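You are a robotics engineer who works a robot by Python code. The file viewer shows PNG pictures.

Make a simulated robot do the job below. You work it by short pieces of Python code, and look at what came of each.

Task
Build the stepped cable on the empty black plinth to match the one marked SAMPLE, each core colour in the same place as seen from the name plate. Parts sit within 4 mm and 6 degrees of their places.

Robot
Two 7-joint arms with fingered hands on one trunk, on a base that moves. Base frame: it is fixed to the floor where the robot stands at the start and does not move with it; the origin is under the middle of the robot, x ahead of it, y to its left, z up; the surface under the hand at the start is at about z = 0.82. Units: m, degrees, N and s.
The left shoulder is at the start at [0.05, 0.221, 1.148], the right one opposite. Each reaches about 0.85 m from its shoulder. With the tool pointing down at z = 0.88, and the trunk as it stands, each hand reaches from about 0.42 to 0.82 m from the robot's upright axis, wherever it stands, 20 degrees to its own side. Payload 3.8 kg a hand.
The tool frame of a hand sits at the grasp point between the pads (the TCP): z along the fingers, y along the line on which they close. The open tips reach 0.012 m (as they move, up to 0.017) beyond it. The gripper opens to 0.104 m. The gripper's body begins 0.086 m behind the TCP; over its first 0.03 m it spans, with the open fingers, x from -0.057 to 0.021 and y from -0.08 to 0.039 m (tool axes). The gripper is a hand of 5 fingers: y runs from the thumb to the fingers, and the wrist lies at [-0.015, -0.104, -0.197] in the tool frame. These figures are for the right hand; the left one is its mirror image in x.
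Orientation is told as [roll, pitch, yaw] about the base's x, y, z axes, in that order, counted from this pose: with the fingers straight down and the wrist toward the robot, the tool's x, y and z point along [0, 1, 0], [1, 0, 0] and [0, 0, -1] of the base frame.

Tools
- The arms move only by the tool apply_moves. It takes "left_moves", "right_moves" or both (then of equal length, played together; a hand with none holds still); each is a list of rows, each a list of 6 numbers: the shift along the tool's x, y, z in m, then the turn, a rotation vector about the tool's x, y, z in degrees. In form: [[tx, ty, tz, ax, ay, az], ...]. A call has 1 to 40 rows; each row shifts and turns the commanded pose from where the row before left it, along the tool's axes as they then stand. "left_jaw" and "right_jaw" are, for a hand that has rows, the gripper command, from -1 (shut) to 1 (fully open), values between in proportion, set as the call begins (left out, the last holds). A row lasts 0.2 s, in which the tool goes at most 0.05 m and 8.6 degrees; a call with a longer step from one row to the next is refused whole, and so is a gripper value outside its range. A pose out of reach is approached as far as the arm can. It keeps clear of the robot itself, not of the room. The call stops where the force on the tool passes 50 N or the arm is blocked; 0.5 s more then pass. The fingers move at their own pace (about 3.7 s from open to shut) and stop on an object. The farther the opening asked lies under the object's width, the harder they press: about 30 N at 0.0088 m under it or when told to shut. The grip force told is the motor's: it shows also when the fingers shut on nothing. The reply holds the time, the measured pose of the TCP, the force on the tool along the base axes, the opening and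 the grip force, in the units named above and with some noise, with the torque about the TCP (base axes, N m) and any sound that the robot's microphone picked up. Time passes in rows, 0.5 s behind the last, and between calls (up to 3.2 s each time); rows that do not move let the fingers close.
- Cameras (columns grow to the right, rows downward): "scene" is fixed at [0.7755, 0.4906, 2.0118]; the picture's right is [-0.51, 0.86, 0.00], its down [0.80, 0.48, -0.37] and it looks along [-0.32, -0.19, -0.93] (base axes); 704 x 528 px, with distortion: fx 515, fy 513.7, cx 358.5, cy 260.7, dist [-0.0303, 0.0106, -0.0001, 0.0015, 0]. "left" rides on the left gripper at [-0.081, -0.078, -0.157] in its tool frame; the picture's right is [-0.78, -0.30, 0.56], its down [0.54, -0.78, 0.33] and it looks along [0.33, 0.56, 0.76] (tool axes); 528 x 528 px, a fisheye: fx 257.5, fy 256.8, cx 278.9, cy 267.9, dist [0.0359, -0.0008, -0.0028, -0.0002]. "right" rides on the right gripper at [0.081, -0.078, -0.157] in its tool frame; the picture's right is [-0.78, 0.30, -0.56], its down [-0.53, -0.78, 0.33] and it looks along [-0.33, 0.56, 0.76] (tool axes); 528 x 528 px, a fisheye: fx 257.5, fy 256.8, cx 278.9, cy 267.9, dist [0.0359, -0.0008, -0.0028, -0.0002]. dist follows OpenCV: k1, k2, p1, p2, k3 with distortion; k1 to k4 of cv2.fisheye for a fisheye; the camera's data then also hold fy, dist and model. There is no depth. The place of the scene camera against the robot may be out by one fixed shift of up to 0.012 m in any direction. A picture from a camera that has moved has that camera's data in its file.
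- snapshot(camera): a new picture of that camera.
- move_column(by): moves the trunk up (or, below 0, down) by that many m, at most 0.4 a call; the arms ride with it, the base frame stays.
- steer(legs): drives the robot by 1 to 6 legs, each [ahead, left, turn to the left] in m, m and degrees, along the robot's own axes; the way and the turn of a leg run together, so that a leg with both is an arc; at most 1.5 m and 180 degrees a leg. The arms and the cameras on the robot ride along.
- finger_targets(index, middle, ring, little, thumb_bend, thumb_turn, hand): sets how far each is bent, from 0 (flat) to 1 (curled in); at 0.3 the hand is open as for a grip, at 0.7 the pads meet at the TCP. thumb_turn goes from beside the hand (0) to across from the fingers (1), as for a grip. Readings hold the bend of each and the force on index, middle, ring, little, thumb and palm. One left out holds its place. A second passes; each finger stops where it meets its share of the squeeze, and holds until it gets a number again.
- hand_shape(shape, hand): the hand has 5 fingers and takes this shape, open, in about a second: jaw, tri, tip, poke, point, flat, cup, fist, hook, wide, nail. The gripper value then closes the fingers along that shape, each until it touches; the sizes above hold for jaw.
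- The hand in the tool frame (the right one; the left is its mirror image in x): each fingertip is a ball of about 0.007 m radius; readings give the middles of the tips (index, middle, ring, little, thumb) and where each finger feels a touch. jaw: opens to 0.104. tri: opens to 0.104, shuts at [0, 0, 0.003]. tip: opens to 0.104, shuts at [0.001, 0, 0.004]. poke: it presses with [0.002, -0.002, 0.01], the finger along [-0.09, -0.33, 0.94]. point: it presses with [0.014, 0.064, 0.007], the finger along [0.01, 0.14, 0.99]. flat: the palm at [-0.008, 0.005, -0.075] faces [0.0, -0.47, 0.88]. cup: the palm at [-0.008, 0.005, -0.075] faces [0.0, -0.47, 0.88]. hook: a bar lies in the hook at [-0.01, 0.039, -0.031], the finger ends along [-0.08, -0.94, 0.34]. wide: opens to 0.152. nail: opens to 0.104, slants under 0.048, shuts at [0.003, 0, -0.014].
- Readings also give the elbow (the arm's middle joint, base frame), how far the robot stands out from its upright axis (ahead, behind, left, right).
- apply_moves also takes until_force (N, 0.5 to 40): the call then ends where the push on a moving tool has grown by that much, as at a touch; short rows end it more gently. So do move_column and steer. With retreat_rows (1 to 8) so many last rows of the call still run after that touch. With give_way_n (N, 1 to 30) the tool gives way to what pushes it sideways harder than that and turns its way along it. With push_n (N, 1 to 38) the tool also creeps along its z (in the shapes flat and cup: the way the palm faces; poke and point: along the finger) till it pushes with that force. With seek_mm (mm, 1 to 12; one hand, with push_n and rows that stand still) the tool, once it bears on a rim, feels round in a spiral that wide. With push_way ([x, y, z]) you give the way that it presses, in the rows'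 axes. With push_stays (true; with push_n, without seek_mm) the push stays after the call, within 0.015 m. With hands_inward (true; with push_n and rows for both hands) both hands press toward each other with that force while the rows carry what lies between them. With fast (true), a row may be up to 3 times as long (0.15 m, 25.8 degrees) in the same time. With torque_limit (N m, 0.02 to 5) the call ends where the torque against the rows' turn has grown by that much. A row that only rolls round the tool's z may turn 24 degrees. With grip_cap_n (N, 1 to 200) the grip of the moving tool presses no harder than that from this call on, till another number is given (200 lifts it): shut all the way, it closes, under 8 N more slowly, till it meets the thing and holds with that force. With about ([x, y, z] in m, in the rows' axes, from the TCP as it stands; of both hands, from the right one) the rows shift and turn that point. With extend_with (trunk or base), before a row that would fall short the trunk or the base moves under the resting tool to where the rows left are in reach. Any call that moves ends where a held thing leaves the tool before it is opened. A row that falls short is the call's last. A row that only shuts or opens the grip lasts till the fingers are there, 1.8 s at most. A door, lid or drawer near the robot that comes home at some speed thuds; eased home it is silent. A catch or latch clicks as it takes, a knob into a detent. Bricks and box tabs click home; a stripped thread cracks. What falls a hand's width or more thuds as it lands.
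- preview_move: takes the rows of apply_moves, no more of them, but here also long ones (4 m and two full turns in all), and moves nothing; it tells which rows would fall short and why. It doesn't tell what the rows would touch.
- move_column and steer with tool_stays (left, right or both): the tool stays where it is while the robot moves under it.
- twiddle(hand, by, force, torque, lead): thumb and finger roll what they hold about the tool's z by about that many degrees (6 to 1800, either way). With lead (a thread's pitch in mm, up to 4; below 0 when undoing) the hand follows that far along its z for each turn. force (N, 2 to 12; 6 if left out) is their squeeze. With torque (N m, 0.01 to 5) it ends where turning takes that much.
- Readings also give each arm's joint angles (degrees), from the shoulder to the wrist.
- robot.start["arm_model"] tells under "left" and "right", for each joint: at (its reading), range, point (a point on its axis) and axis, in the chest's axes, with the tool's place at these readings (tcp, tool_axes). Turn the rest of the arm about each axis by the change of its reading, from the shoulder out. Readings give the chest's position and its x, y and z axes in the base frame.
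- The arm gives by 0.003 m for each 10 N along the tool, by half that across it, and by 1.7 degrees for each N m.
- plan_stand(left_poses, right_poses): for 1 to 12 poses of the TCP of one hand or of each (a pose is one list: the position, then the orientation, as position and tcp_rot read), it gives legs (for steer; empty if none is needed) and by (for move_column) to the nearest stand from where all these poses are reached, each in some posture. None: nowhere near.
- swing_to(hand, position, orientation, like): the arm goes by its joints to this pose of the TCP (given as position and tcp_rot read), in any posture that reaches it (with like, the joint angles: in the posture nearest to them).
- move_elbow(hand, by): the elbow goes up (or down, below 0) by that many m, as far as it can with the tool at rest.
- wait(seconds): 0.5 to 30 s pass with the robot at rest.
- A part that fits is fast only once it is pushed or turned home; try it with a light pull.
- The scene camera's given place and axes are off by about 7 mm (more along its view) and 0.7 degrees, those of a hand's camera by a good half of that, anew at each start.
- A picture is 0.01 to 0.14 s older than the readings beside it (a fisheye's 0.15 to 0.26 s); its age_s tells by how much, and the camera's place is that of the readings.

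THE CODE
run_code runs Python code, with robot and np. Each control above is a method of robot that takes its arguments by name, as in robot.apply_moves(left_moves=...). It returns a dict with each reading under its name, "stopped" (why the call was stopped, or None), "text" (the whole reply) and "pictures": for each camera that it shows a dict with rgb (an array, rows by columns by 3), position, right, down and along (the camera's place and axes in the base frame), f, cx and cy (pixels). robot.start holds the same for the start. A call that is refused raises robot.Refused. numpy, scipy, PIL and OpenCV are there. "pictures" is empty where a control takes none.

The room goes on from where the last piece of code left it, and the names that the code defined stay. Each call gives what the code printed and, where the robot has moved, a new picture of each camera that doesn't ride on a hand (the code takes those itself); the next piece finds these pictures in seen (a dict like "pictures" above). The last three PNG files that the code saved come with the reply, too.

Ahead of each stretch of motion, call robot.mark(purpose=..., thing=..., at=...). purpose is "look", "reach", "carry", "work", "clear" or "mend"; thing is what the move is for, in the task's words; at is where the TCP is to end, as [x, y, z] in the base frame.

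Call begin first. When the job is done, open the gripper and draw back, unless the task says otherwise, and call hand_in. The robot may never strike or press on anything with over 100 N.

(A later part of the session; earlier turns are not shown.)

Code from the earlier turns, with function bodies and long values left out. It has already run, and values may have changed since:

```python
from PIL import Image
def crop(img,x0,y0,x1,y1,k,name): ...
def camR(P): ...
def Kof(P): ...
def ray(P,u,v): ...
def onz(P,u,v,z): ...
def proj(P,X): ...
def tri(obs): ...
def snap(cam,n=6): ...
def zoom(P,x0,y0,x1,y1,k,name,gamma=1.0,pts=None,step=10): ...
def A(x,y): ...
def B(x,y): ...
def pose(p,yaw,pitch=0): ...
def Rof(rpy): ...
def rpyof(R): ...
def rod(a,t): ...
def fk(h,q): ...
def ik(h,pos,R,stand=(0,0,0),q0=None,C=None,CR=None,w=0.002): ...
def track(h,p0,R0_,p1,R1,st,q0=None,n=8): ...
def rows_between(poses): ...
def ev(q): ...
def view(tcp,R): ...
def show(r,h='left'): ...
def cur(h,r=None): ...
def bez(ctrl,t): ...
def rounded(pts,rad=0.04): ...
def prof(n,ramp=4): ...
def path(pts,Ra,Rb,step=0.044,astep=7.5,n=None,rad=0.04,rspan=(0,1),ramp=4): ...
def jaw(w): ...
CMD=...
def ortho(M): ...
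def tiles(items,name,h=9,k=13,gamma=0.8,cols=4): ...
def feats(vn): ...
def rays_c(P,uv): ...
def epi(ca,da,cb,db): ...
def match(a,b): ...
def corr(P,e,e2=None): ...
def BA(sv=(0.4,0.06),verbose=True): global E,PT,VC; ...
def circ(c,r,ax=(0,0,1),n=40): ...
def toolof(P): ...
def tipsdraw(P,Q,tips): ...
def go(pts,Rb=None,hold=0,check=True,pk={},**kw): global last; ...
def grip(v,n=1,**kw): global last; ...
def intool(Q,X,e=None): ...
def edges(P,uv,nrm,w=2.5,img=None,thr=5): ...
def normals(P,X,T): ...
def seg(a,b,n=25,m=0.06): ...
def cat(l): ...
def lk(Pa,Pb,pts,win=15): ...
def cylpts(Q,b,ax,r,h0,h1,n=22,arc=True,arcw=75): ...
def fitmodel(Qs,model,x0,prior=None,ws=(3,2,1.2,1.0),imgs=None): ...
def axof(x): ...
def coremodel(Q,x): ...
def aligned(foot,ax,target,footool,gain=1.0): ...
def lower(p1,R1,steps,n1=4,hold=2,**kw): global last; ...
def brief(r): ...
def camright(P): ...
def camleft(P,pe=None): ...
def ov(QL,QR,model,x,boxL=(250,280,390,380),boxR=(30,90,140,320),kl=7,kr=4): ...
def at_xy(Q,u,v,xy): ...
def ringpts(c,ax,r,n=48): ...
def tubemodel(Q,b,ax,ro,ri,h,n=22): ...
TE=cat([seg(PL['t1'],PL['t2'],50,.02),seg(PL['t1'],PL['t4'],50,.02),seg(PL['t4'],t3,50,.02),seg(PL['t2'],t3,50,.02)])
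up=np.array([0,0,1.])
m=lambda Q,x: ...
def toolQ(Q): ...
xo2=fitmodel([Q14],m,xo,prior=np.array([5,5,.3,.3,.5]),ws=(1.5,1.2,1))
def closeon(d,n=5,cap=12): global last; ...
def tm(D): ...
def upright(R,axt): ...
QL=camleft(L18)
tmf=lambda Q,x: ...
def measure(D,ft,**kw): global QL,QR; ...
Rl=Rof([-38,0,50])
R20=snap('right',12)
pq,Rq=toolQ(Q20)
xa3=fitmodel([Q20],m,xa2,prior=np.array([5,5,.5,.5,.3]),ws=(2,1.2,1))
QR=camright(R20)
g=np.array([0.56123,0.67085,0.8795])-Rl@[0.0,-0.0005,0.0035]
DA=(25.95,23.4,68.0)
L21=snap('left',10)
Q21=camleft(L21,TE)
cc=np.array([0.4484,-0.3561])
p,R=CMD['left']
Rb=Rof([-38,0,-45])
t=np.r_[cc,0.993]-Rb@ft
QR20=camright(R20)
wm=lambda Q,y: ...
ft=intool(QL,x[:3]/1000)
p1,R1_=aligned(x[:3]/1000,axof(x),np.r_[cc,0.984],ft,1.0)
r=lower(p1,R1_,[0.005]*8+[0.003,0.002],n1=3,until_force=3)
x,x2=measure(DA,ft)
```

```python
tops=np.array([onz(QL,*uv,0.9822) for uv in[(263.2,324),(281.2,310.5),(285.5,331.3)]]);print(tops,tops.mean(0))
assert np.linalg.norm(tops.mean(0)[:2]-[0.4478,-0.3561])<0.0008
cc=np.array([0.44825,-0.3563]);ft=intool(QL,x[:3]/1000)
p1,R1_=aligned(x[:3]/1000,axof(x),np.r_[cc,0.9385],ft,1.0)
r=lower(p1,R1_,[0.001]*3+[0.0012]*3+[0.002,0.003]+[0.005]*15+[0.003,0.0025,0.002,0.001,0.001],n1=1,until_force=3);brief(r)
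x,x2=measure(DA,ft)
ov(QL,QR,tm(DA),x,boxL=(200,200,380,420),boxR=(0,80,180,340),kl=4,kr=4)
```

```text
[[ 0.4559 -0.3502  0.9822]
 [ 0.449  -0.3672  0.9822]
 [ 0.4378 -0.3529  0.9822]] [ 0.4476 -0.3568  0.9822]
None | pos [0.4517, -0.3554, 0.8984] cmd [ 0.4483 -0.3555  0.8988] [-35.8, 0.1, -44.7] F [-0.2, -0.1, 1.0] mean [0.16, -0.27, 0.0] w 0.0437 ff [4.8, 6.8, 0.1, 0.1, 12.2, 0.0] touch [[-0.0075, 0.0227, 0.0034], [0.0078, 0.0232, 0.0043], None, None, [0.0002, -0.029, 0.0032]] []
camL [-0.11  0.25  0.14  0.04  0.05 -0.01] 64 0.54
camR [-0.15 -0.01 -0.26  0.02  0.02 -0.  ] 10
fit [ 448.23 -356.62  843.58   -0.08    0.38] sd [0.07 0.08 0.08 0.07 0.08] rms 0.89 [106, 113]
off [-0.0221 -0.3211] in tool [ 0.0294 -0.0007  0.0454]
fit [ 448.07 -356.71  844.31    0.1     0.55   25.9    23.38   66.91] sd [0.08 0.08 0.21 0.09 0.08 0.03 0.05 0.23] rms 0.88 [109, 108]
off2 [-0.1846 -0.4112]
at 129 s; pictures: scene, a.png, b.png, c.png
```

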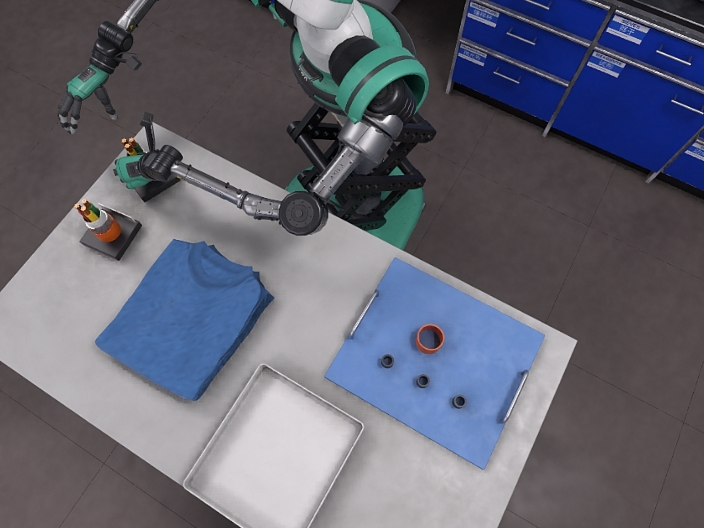

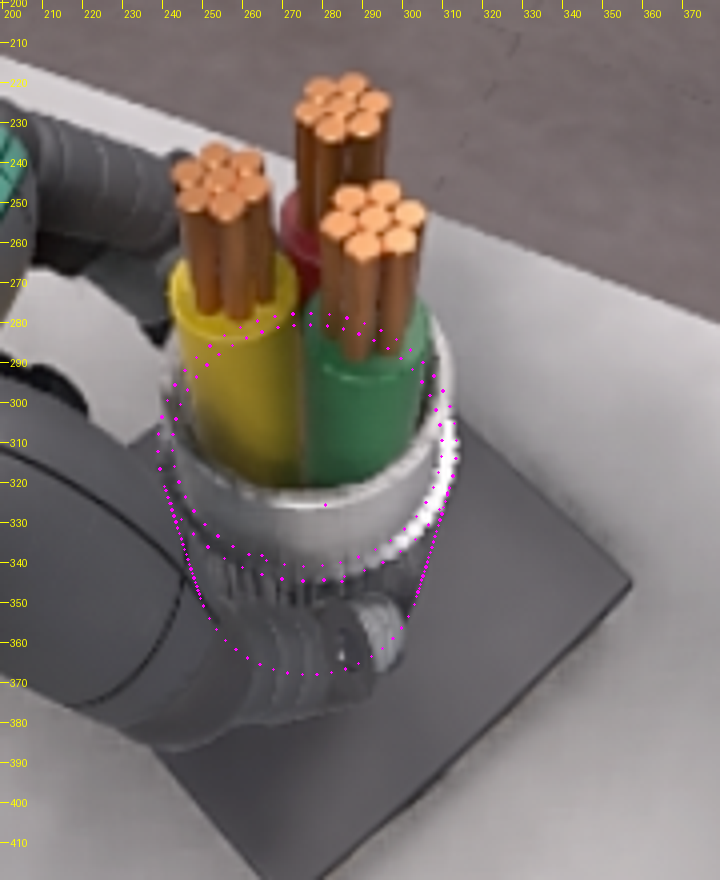

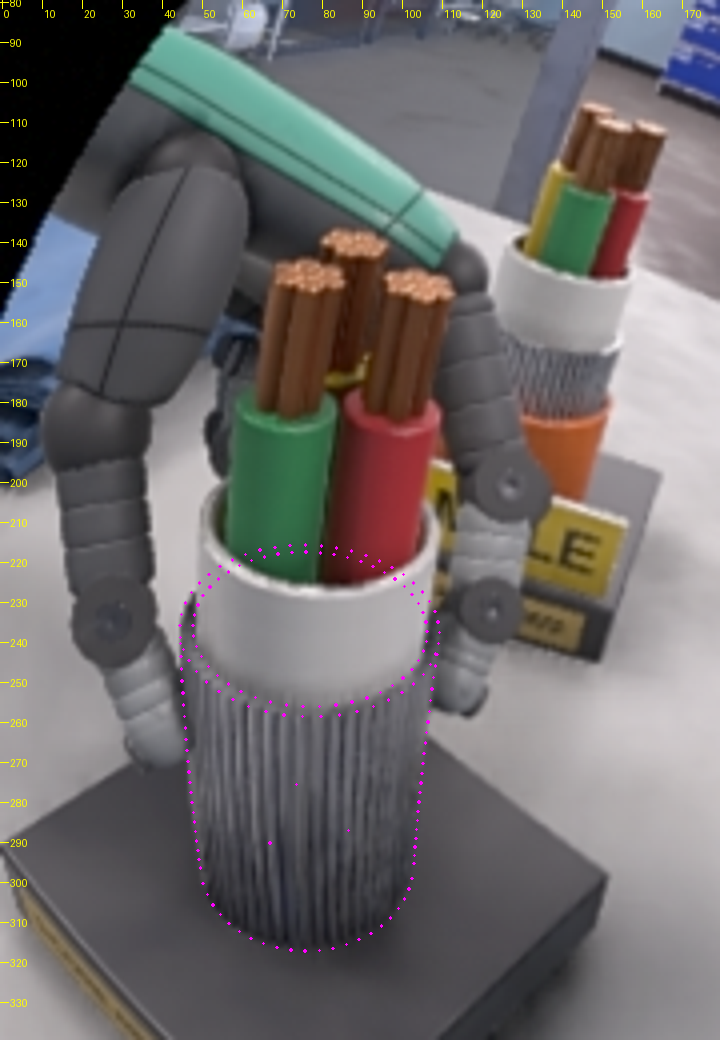

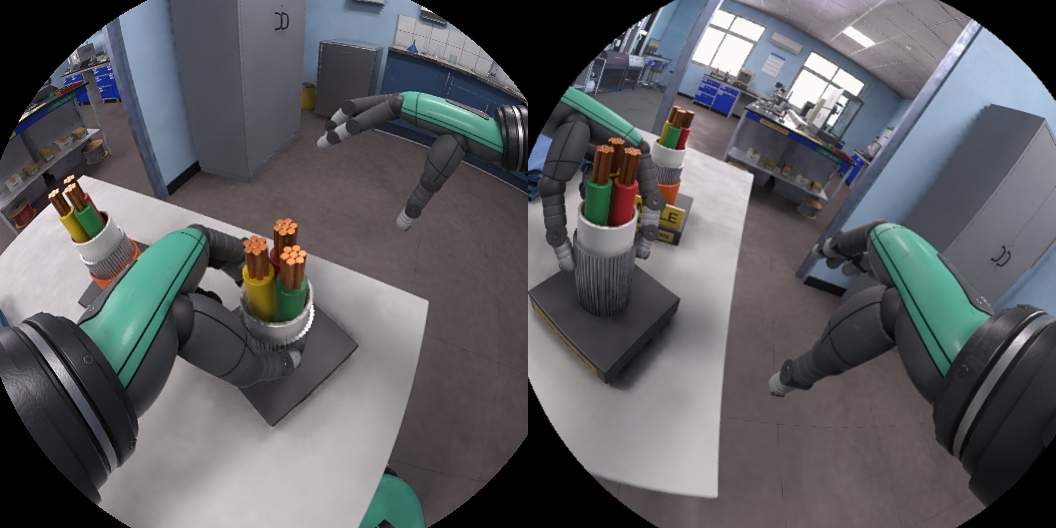

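```python
xA=x.copy();p,R=CMD['left'];pq,Rq=toolQ(QL)
robot.mark(purpose='clear',thing='wire armour sleeve',at=(pq+[0.035,0.035,0.11]).tolist())
r=grip(jaw(0.078),1);brief(r)
assert r['left_gripper_width']>0.07
CMD['left']=(pq,cur('left')[1]);p=pq
Rl=Rof([-38,0,42]);g=np.array([0.4586,0.4896,0.856])-Rl@[0.0,-0.0005,0.0035]
robot.mark(purpose='reach',thing='orange outer sleeve',at=g.tolist())
r=go([p+[0.035,0.035,0.12],[0.54,-0.18,1.03],[0.63,0.14,1.01],[0.54,0.42,0.98],g+[0.005,-0.005,0.085],g+[0,0,0.045]],Rl,hold=1,pk=dict(step=0.045,ramp=5,rad=0.035,rspan=(0.09,0.97)));show(r);print(r['left_elbow'])
L24=snap('left',10);R24=snap('right',12)
Q24=camleft(L24,TE);pq,Rq=toolQ(Q24);print(pq,rpyof(Rq))
xo3=fitmodel([Q24],m,xo2,prior=np.array([5,5,.5,.5,.3]),ws=(2,1.2,1))
QR24=camright(R24);print(fitmodel([QR24],lambda Q,y:tubemodel(Q,np.r_[y[:2],843.8]/1000,up,0.02595,0.0234,0.0673),xA[:2],ws=(1.5,1)))
zoom(Q24,200,250,360,410,6,'a.png',0.8,pts=proj(Q24,m(Q24,xo3)[0]));zoom(R24,20,110,150,330,4,'b.png',0.8);Image.fromarray(L24['rgb']).save('c.png')
```

```text
None | pos [0.4507, -0.3546, 0.8976] cmd [ 0.4483 -0.3555  0.8988] [-35.8, 0.1, -44.7] F [-1.3, 0.2, -0.4] mean [0.11, -0.17, 0.11] w 0.0802 ff [0.1, 0.1, 0.0, 0.0, 0.0, 0.1] touch None []
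stopped None | t 136.8
  position [0.4592, 0.492, 0.9082]
  tcp_rot [-38.0, -0.5, 41.7]
  contact_force [0.5, 0.9, 0.2]
  ft_torque [0.03, -0.02, -0.03]
  gripper_width 0.0802
  grip_force 0.0
  finger forces [0.0, 0.0, 0.0, 0.1, 0.0, 0.0]
  fingertips [[-0.0095, 0.0459, 0.0035], [0.0089, 0.0465, 0.0037], [0.0248, -0.0069, -0.0563], [0.0354, -0.008, -0.0619], [-0.0005, -0.0469, 0.0033]]
  joint angles [73.4, 145.6, -104.8, 114.6, 151.7, -8.3, -6.4]
  base [0.0042, 0.0017, -25.1] chest [0.0106, -0.0041, 1.1529]
  * left joints allow a turn about the tool's z of [10.0, -180.0]
[0.0286, 0.4379, 1.2362]
camL [ 0.89  1.16 -1.12 -0.19 -0.07  0.05] 156 0.54
[0.4597 0.4919 0.9081] [-37.708   -0.2971  41.8591]
fit [458.78 489.9   30.04  26.88  43.65] sd [0.13 0.06 0.07 0.08 0.29] rms 0.62 [96]
camR [ 0.03 -0.17 -0.42  0.05  0.02  0.04] 10
fit [ 448.32 -356.07] sd [0.07 0.05] rms 0.75 [112]
[ 448.3199 -356.0715]
at 137 s; pictures: scene, a.png, b.png, c.png
```

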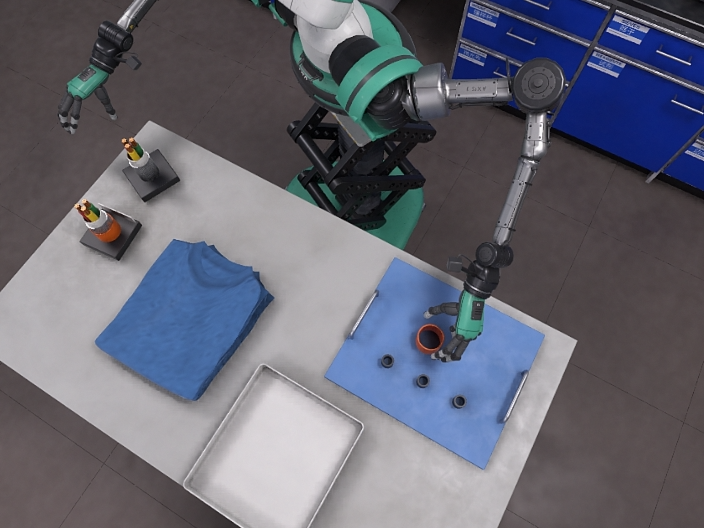

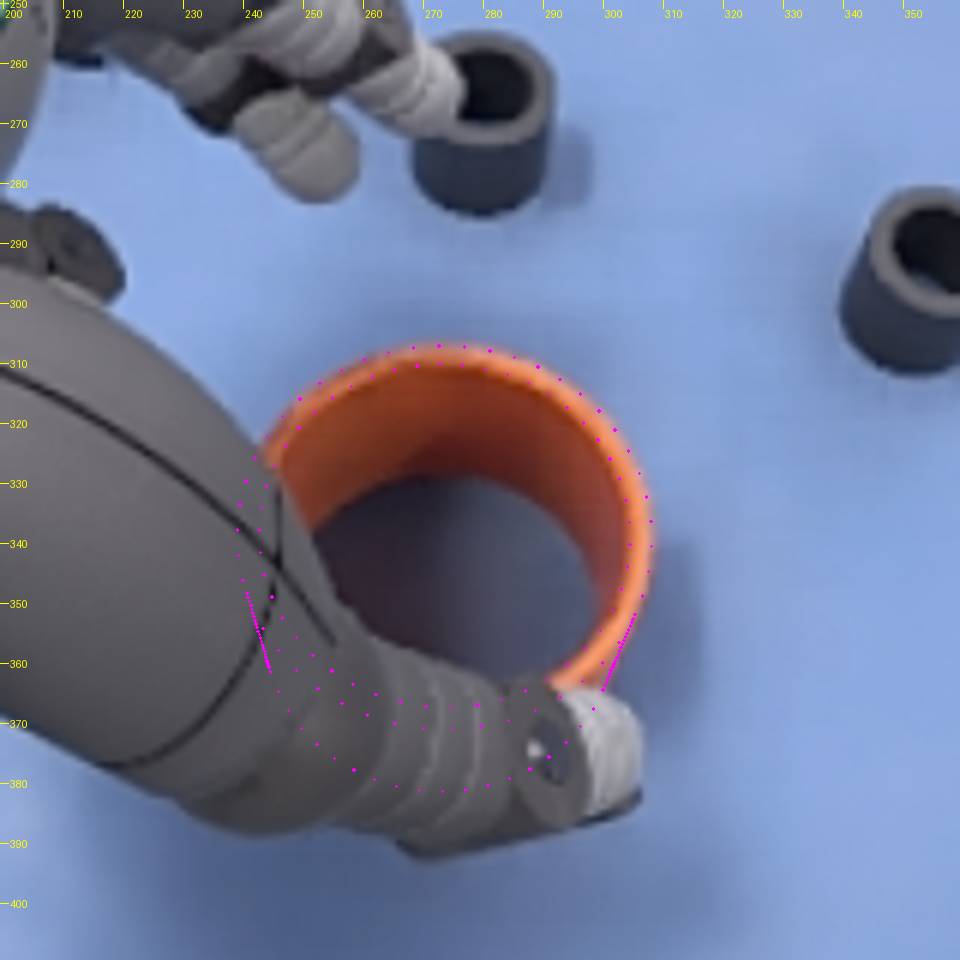

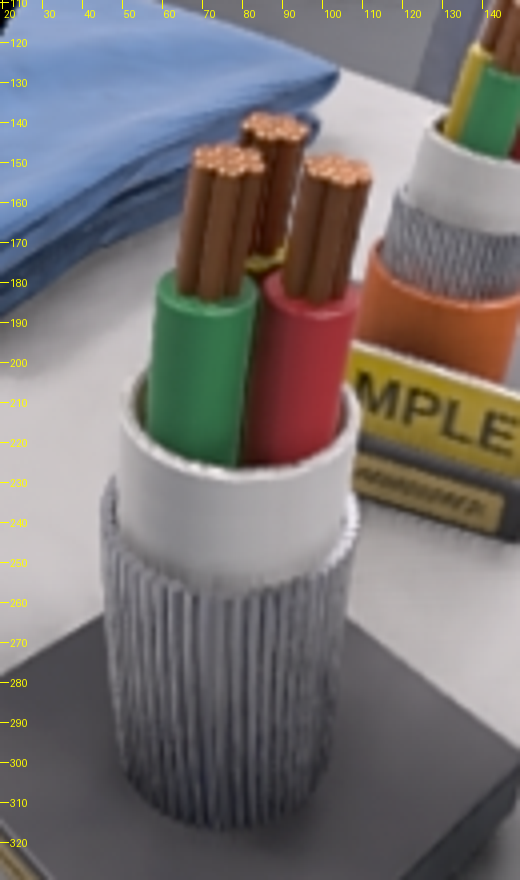

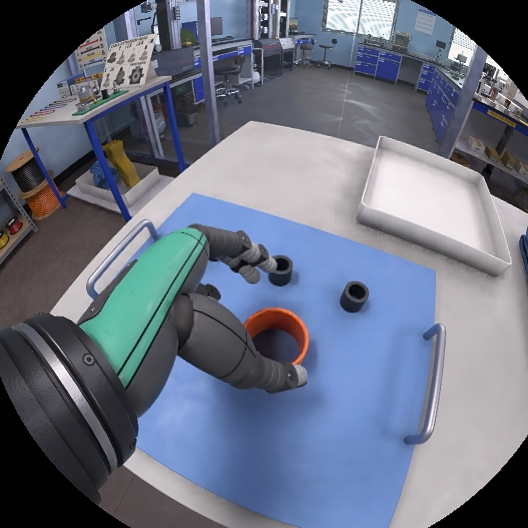

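```python
CMD['left']=(pq,Rof([-37.9,-0.4,41.8]))
g=np.array([0.4587,0.4898,0.856])-Rl@[0.0,-0.0005,0.0035]
tx=robot.preview_move(left_moves=rows_between([CMD['left'],(g,Rl),(g+[0,0,0.07],Rl),(np.array([0.55,0.4,0.98]),Rof([-38,0,30])),(np.array([0.63,0.14,1.02]),Rof([-38,0,5])),(np.array([0.52,-0.22,1.06]),Rof([-38,0,-35])),(np.array([0.45,-0.355,1.025]),Rof([-38,0,-45])),(np.array([0.45,-0.355,0.874]),Rof([-38,0,-45]))]))['text'];print(tx)
assert 'fall short' not in tx
r=go([g],Rl,hold=1,pk=dict(step=0.015,ramp=2),left_jaw=jaw(0.074));brief(r);print(r['left_joint angles'])
assert r['stopped'] is None and max(r['left_finger forces'])<1 and np.linalg.norm(np.array(r['left_position'])-g)<0.003
r=grip(-1,1,grip_cap_n=12);brief(r)
DO=(29.85,27.0,43.7)
L25=snap('left',10);Q25=camleft(L25,TE);x=fitmodel([Q25],tm(DO),np.r_[xo3[:2],826.5,0,0],prior=np.array([1,1,1,1,1]))
ft=intool(Q25,x[:3]/1000);print(ft)
zoom(Q25,190,230,380,420,5,'a.png',0.8,pts=proj(Q25,tm(DO)(Q25,x)[0]))
```

```text
left hand would fall short: row 6, 7 (row 6: joint 1, 2 at its end (1 is at the shoulder); short by 0.068 m and 5.0 degrees; another posture of the arm reaches the last pose; with extend_with the robot looks for a place from which the rows are in reach)
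left fingertips at the last pose, as now bent (base frame): [[0.476, -0.394, 0.878], [0.486, -0.384, 0.867], [0.484, -0.312, 0.904], [0.492, -0.302, 0.902], [0.416, -0.323, 0.873]]
Traceback (most recent call last):
  File "code47", line 5, in <module>
    assert 'fall short' not in tx
           ^^^^^^^^^^^^^^^^^^^^^^
AssertionError
at 137 s; pictures: scene
```

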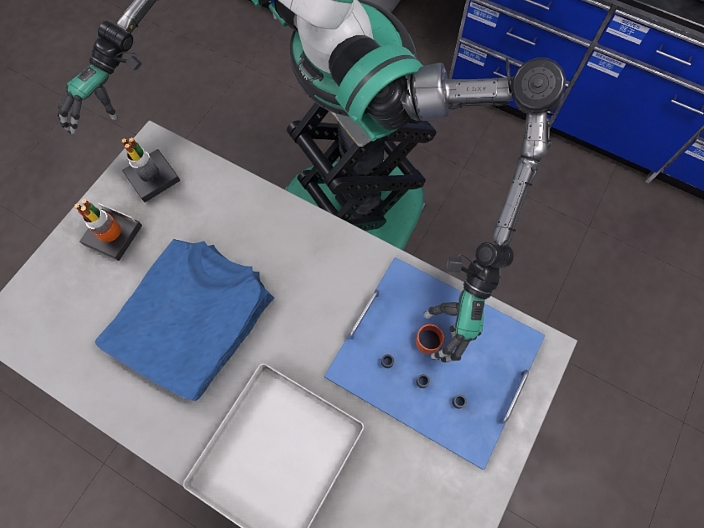

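```python
def pv(mid):
    ps=[CMD['left'],(g,Rl),(g+[0,0,0.06],Rl)]+[(np.array(a),Rof(b)) for a,b in mid]+[(np.array([0.45,-0.355,1.025]),Rof([-38,0,-45])),(np.array([0.45,-0.355,0.874]),Rof([-38,0,-45]))]
    return robot.preview_move(left_moves=rows_between(ps))['text'].split('\n')[0][:130]
for xm in [0.63,0.69,0.74]:
  for roll in [-38,-25]:
    for dy in [0,-15]:
        print(xm,roll,dy,pv([([xm-0.07,0.43,0.97],[(roll-38)/2,0,30+dy]),([xm,0.14,1.02],[roll,0,5+dy]),([0.53,-0.2,1.06],[-38,0,-33+dy/2])]))
```

```text
0.63 -38 0 left hand would fall short: row 6, 7 (row 6: joint 1, 2 at its end (1 is at the shoulder); short by 0.068 m and 5.0 degrees; anoth
0.63 -38 -15 every row is in reach
0.63 -25 0 left hand would fall short: row 6, 7 (row 6: joint 1, 2 at its end (1 is at the shoulder); short by 0.068 m and 5.0 degrees; anoth
0.63 -25 -15 every row is in reach
0.69 -38 0 left hand would fall short: row 6, 7 (row 6: joint 1, 2 at its end (1 is at the shoulder); short by 0.068 m and 5.0 degrees; anoth
0.69 -38 -15 every row is in reach
0.69 -25 0 left hand would fall short: row 6, 7 (row 6: joint 1, 2 at its end (1 is at the shoulder); short by 0.068 m and 5.0 degrees; anoth
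0.69 -25 -15 every row is in reach
0.74 -38 0 every row is in reach
0.74 -38 -15 every row is in reach
0.74 -25 0 left hand would fall short: row 6, 7 (row 6: joint 1, 2 at its end (1 is at the shoulder); short by 0.067 m and 5.0 degrees; anoth
0.74 -25 -15 every row is in reach
at 137 s; pictures: scene
```

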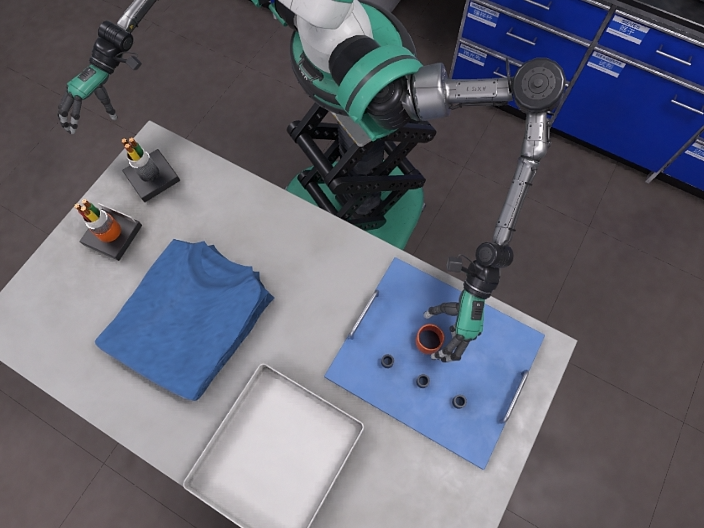

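```python
r=go([g],Rl,hold=1,pk=dict(step=0.015,ramp=2),left_jaw=jaw(0.074));brief(r);print(r['left_joint angles'])
assert r['stopped'] is None and max(r['left_finger forces'])<1 and np.linalg.norm(np.array(r['left_position'])-g)<0.003
r=grip(-1,1,grip_cap_n=12);brief(r)
DO=(29.85,27.0,43.7)
L25=snap('left',10);Q25=camleft(L25,TE);x=fitmodel([Q25],tm(DO),np.r_[xo3[:2],826.5,0,0],prior=np.array([1,1,1,1,1]))
ft=intool(Q25,x[:3]/1000);print(ft)
zoom(Q25,190,230,380,420,5,'a.png',0.8,pts=proj(Q25,tm(DO)(Q25,x)[0]))
```

```text
None | pos [0.4562, 0.4933, 0.8575] cmd [0.4576 0.4917 0.8588] [-37.9, 0.1, 42.3] F [0.2, -0.2, 0.2] mean None w 0.0756 ff [0.1, 0.0, 0.0, 0.1, 0.1, 0.1] touch None []
[82.4, 142.8, -113.7, 111.4, 140.8, -6.3, -1.9]
None | pos [0.4563, 0.4932, 0.8577] cmd [0.4576 0.4917 0.8588] [-37.9, 0.1, 42.3] F [0.2, -0.1, -0.5] mean [0.21, 0.03, 0.1] w 0.0523 ff [5.7, 6.4, 0.0, 0.1, 11.8, 0.0] touch [[-0.0079, 0.0274, 0.0035], [0.0085, 0.0269, 0.0036], None, None, [0.0011, -0.0317, 0.0032]] []
camL [ 1.76  0.86 -0.14 -0.02 -0.12 -0.01] 155 0.49
fit [457.44 489.05 826.73   0.21   0.88] sd [0.17 0.08 0.18 0.18 0.12] rms 0.74 [126]
[ 0.0166 -0.0003  0.0255]
at 140 s; pictures: scene, a.png
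```

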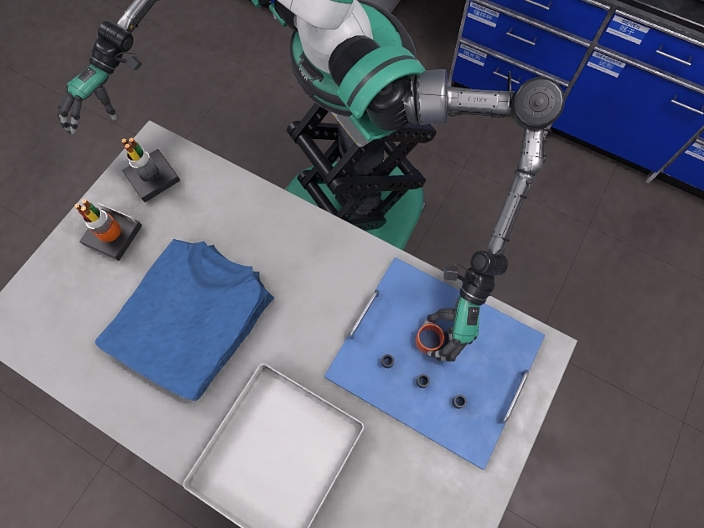

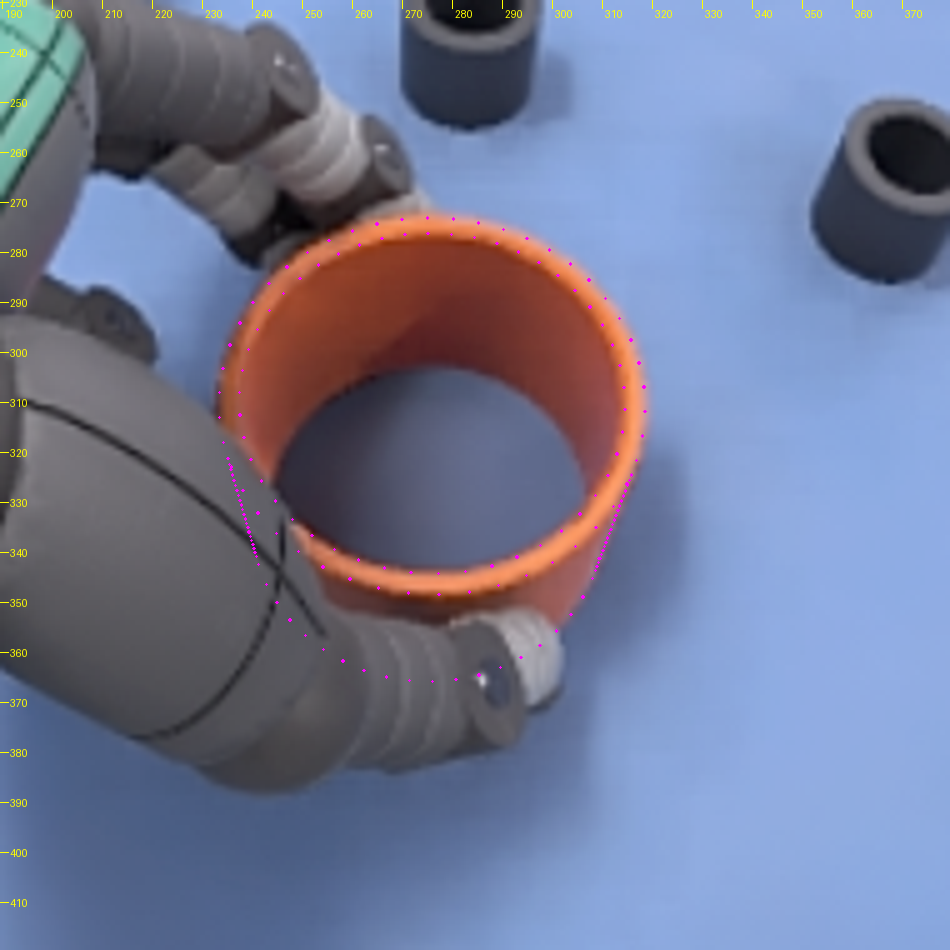

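```python
cc=np.array([0.4483,-0.3562]);p,R=CMD['left'];Rb=Rof([-38,0,-47]);t=np.r_[cc,0.997]-Rb@ft
def wp(xm): return [p+[0,0,0.07],[xm-0.08,0.42,0.97],[xm,0.14,1.02],[0.53,-0.2,1.06],t+[0.005,0.01,0.025],t]
for xm in [0.64,0.69,0.73]:
    for rs in [(0.02,0.55),(0.02,0.7),(0.03,0.9)]:
        rows=path([p]+wp(xm),R,Rb,step=0.04,ramp=7,rad=0.05,rspan=rs)
        rows+=rows_between([(t,Rb),(t-[0,0,0.155],Rb)])
        print(xm,rs,len(rows),robot.preview_move(left_moves=rows)['text'].split('\n')[0][:150])
```

```text
0.64 (0.02, 0.55) 34 every row is in reach
0.64 (0.02, 0.7) 34 every row is in reach
0.64 (0.03, 0.9) 34 every row is in reach
0.69 (0.02, 0.55) 35 every row is in reach
0.69 (0.02, 0.7) 35 every row is in reach
0.69 (0.03, 0.9) 35 every row is in reach
0.73 (0.02, 0.55) 37 every row is in reach
0.73 (0.02, 0.7) 37 every row is in reach
0.73 (0.03, 0.9) 37 every row is in reach
at 140 s; pictures: scene
```

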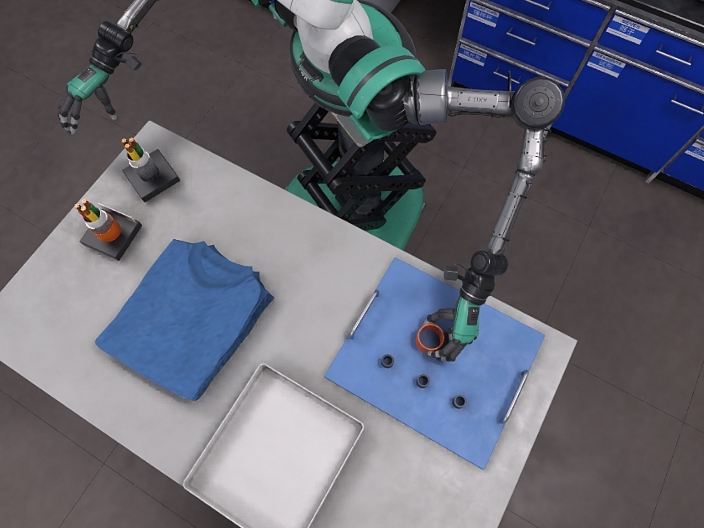

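```python
robot.mark(purpose='carry',thing='orange outer sleeve',at=(np.r_[cc,0.842]-Rb@ft).tolist())
r=go(wp(0.68),Rb,hold=2,pk=dict(step=0.04,ramp=7,rad=0.05,rspan=(0.02,0.72)));brief(r);print(r['left_joint angles'],r['left_elbow'])
x,x2=measure(DO,ft)
ov(QL,QR,tm(DO),x,boxL=(210,260,360,420),boxR=(30,0,210,240),kl=6,kr=4)
```

```text
None | pos [0.4518, -0.3551, 1.03] cmd [ 0.4504 -0.3547  1.0273] [-38.1, -0.1, -46.8] F [0.6, -0.3, 0.6] mean [0.35, 0.0, -0.39] w 0.0522 ff [5.3, 6.2, 0.1, 0.0, 11.3, 0.0] touch [[-0.0073, 0.0274, 0.0031], [0.0086, 0.0268, 0.004], None, None, [-0.0001, -0.0327, 0.0027]] []
[88.9, 21.0, -73.6, 84.5, 80.0, -50.9, 52.4] [0.426, 0.1324, 1.1117]
camL [-0.02  1.58  0.71 -0.11 -0.05 -0.01] 82 0.54
camR [ 0.02  0.03 -0.03 -0.01 -0.01  0.03] 8
fit [ 449.06 -356.38  998.56    1.39    0.4 ] sd [0.05 0.06 0.03 0.07 0.08] rms 0.87 [115, 113]
off [ 0.7597 -0.1792] in tool [ 0.0157 -0.0008  0.0247]
fit [ 449.12 -356.53  998.94    1.18    0.43   29.82   27.47   43.25] sd [0.05 0.06 0.06 0.07 0.08 0.03 0.05 0.07] rms 0.77 [115, 117]
off2 [ 0.8232 -0.3299]
at 148 s; pictures: scene, a.png, b.png, c.png
```

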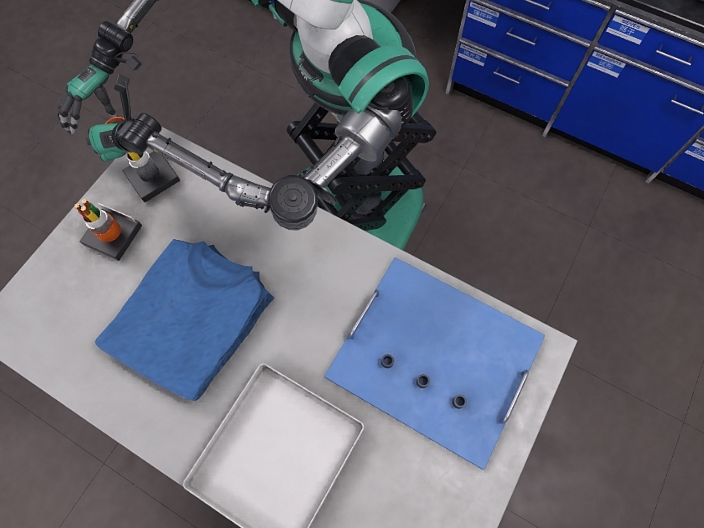

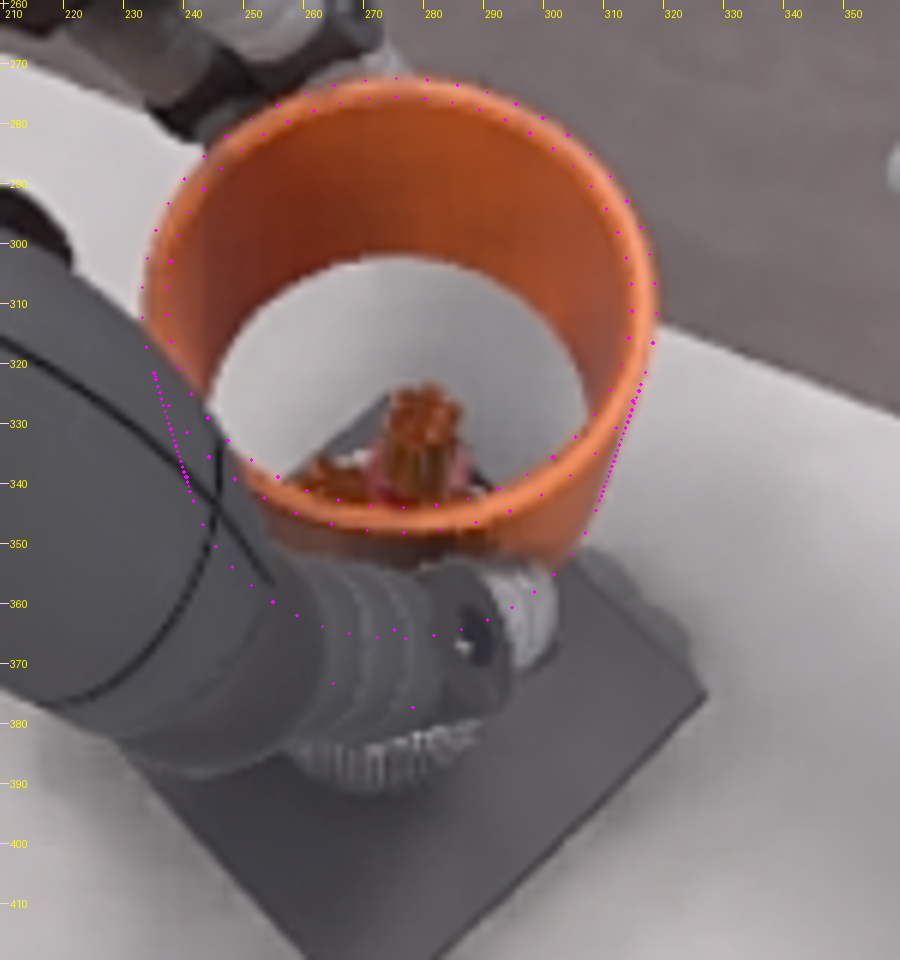

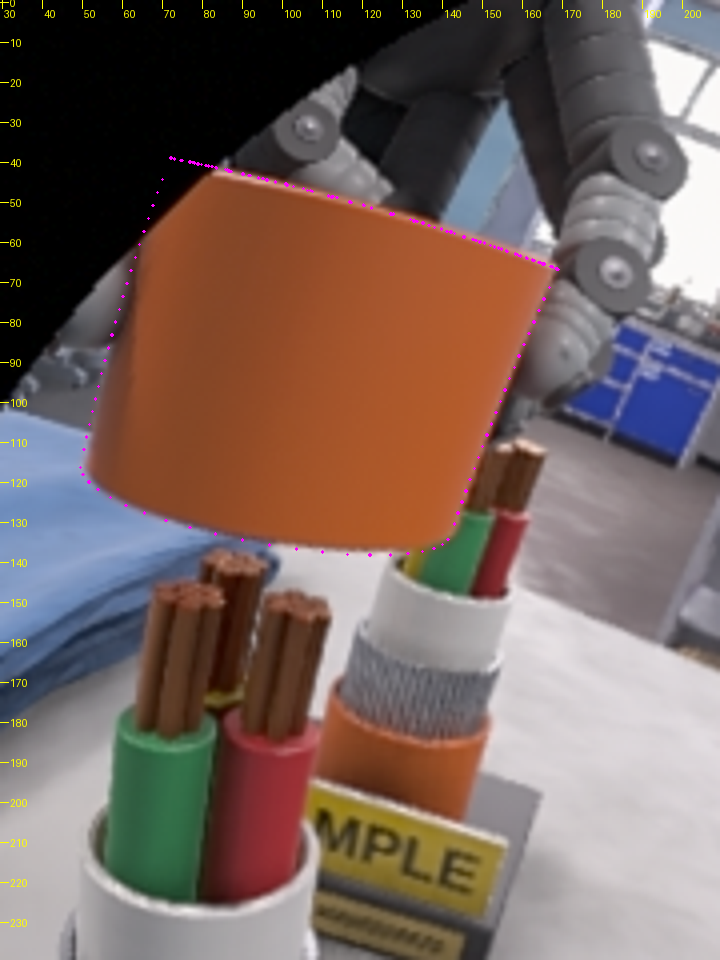

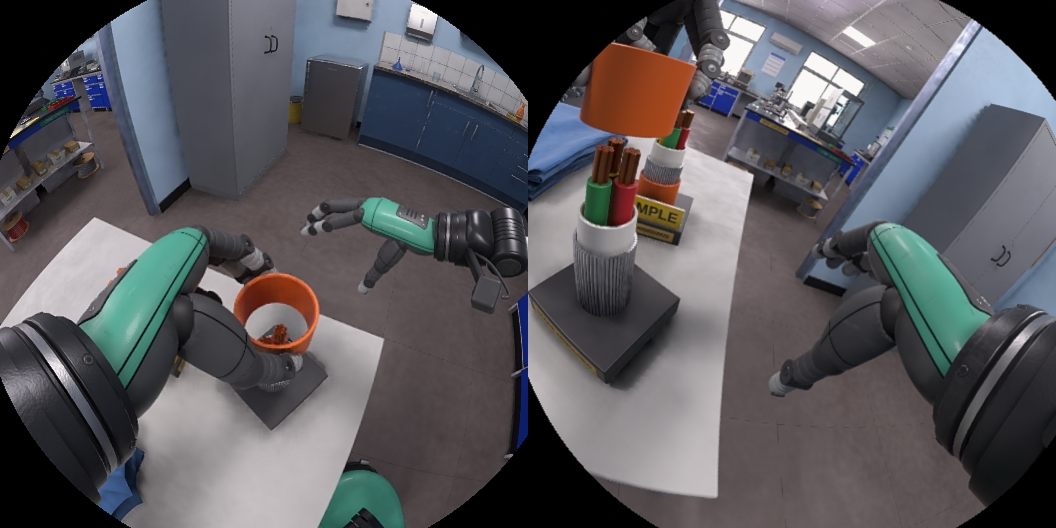

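```python
DO=(29.82,27.35,43.3);x=x2[:5]
ft=intool(QL,x[:3]/1000)
p1,R1_=aligned(x[:3]/1000,axof(x),np.r_[cc,0.989],ft,1.0)
r=lower(p1,R1_,[0.005]*13+[0.004,0.003,0.001],n1=3,until_force=3);brief(r)
x,x2=measure(DO,ft)
ov(QL,QR,tm(DO),x,boxL=(210,240,360,400),boxR=(20,80,180,330),kl=6,kr=4)
```

```text
None | pos [0.4495, -0.356, 0.9454] cmd [ 0.449  -0.3545  0.9444] [-37.2, -0.2, -46.9] F [0.0, -0.1, -0.6] mean [-0.1, -0.05, -0.32] w 0.0522 ff [5.3, 6.2, 0.0, 0.1, 11.3, 0.1] touch [[-0.008, 0.0279, 0.0035], [0.0077, 0.0266, 0.0049], None, None, [-0.0004, -0.0322, 0.0027]] []
camL [ 0.34  0.31  0.56 -0.    0.03  0.02] 77 0.54
camR [-0.13  0.31  0.02  0.01 -0.02  0.03] 9
fit [ 448.09 -356.71  915.74    0.42    0.51] sd [0.06 0.06 0.06 0.1  0.09] rms 0.81 [107, 113]
off [-0.2097 -0.5087] in tool [ 0.0153 -0.0006  0.0245]
fit [ 448.02 -356.84  916.08    0.25    0.84   29.83   26.91   42.71] sd [0.06 0.06 0.1  0.1  0.09 0.03 0.05 0.11] rms 0.72 [98, 114]
off2 [-0.2787 -0.6411]
at 152 s; pictures: scene, a.png, b.png, c.png
```

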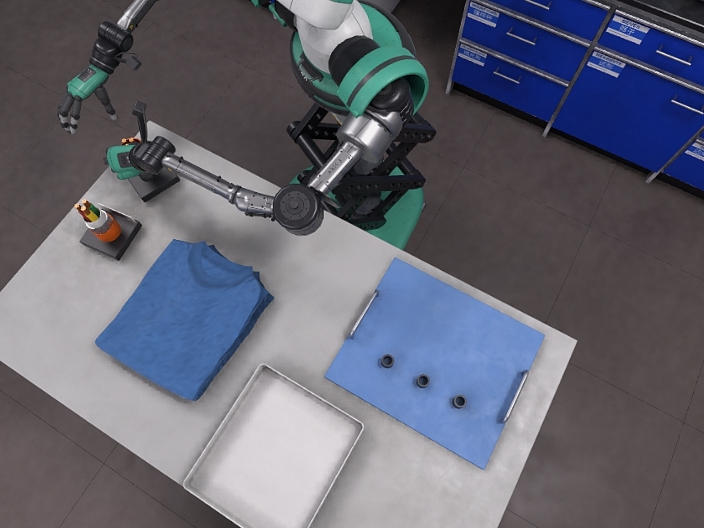

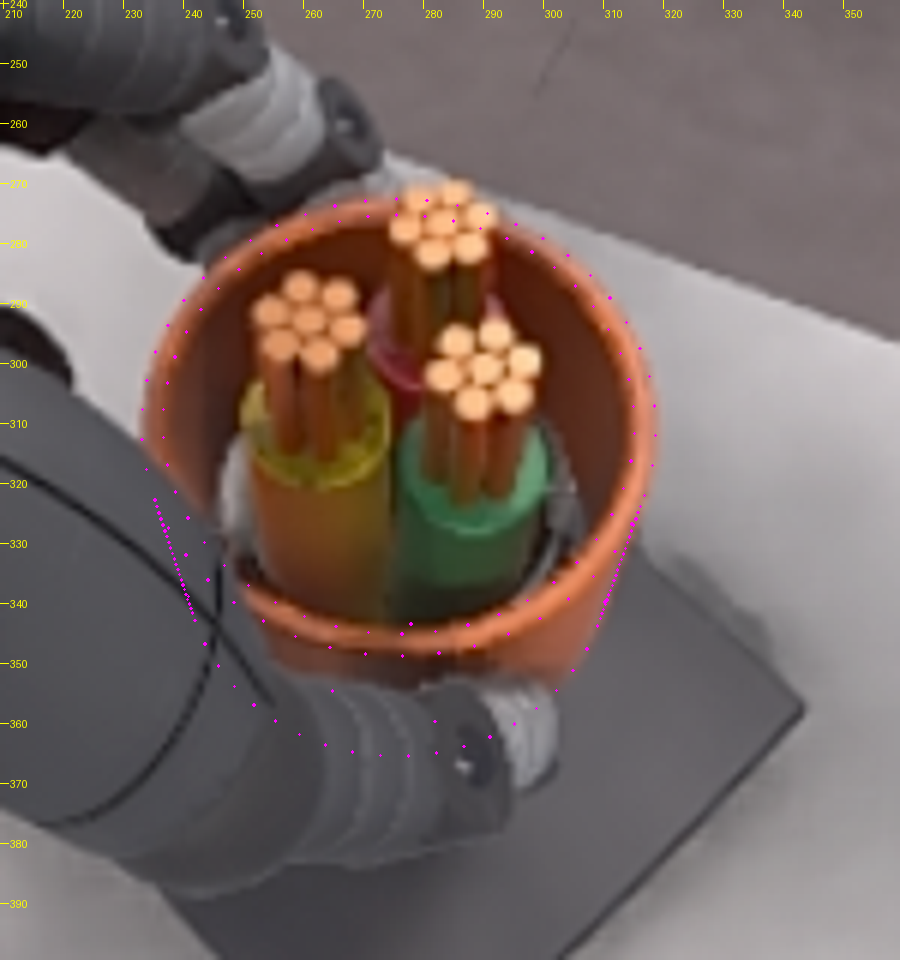

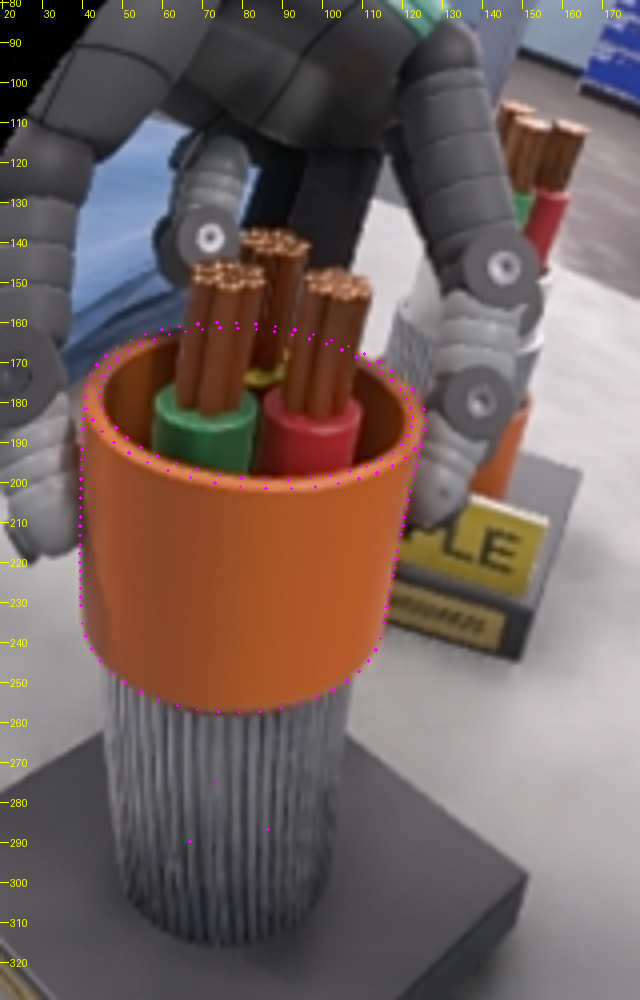

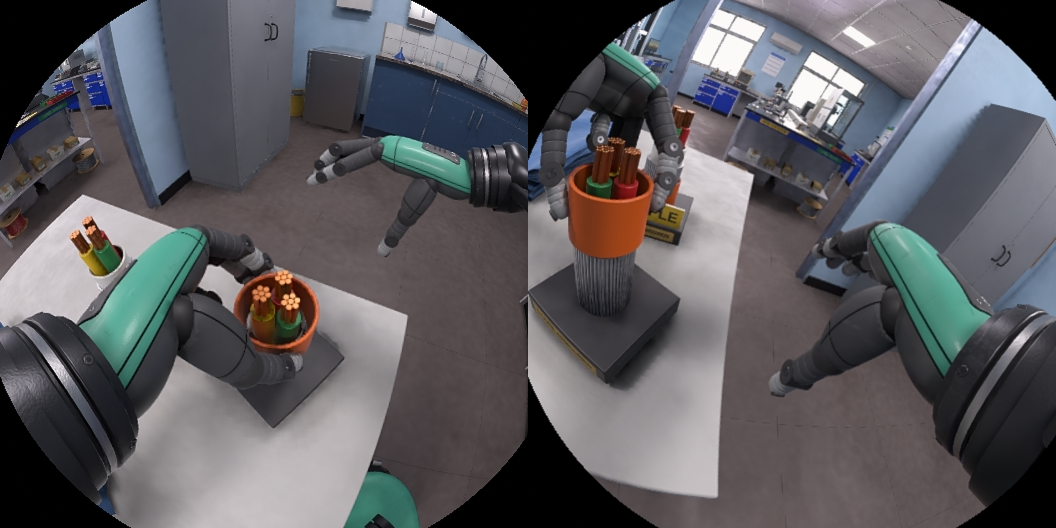

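```python
ft=intool(QL,x[:3]/1000)
p1,R1_=aligned(x[:3]/1000,axof(x),np.r_[cc,0.9150],ft,0.8)
r=lower(p1,R1_,[0.0012]*5+[0.002,0.003]+[0.005]*10+[0.004,0.003,0.002,0.0015,0.001],n1=1,until_force=3);brief(r)
x,x2=measure(DO,ft)
ov(QL,QR,tm(DO),x,boxL=(200,160,380,400),boxR=(0,90,180,340),kl=4,kr=4)
```

```text
None | pos [0.4504, -0.3553, 0.8734] cmd [ 0.4491 -0.3542  0.8712] [-36.7, -0.3, -46.8] F [-0.1, -0.6, 1.5] mean [0.07, 0.33, 1.51] w 0.0518 ff [5.3, 6.1, 0.0, 0.0, 11.7, 0.1] touch [[-0.0083, 0.0275, 0.002], [0.008, 0.0267, 0.0046], None, None, [-0.0005, -0.0321, 0.002]] []
camL [ 0.05  1.56  0.11 -0.03  0.01  0.  ] 57 0.5
camR [-0.18  0.05 -0.44  0.03  0.03 -0.  ] 10
fit [ 449.48 -356.59  843.89   -0.73    0.12] sd [0.06 0.07 0.09 0.1  0.11] rms 0.75 [84, 118]
off [ 1.1817 -0.3933] in tool [ 0.0156 -0.0004  0.0242]
fit [ 449.43 -356.64  844.02   -0.63    0.19   29.8    27.41   43.06] sd [0.07 0.08 0.16 0.12 0.11 0.03 0.05 0.2 ] rms 0.75 [83, 121]
off2 [ 1.1299 -0.4355]
at 158 s; pictures: scene, a.png, b.png, c.png
```

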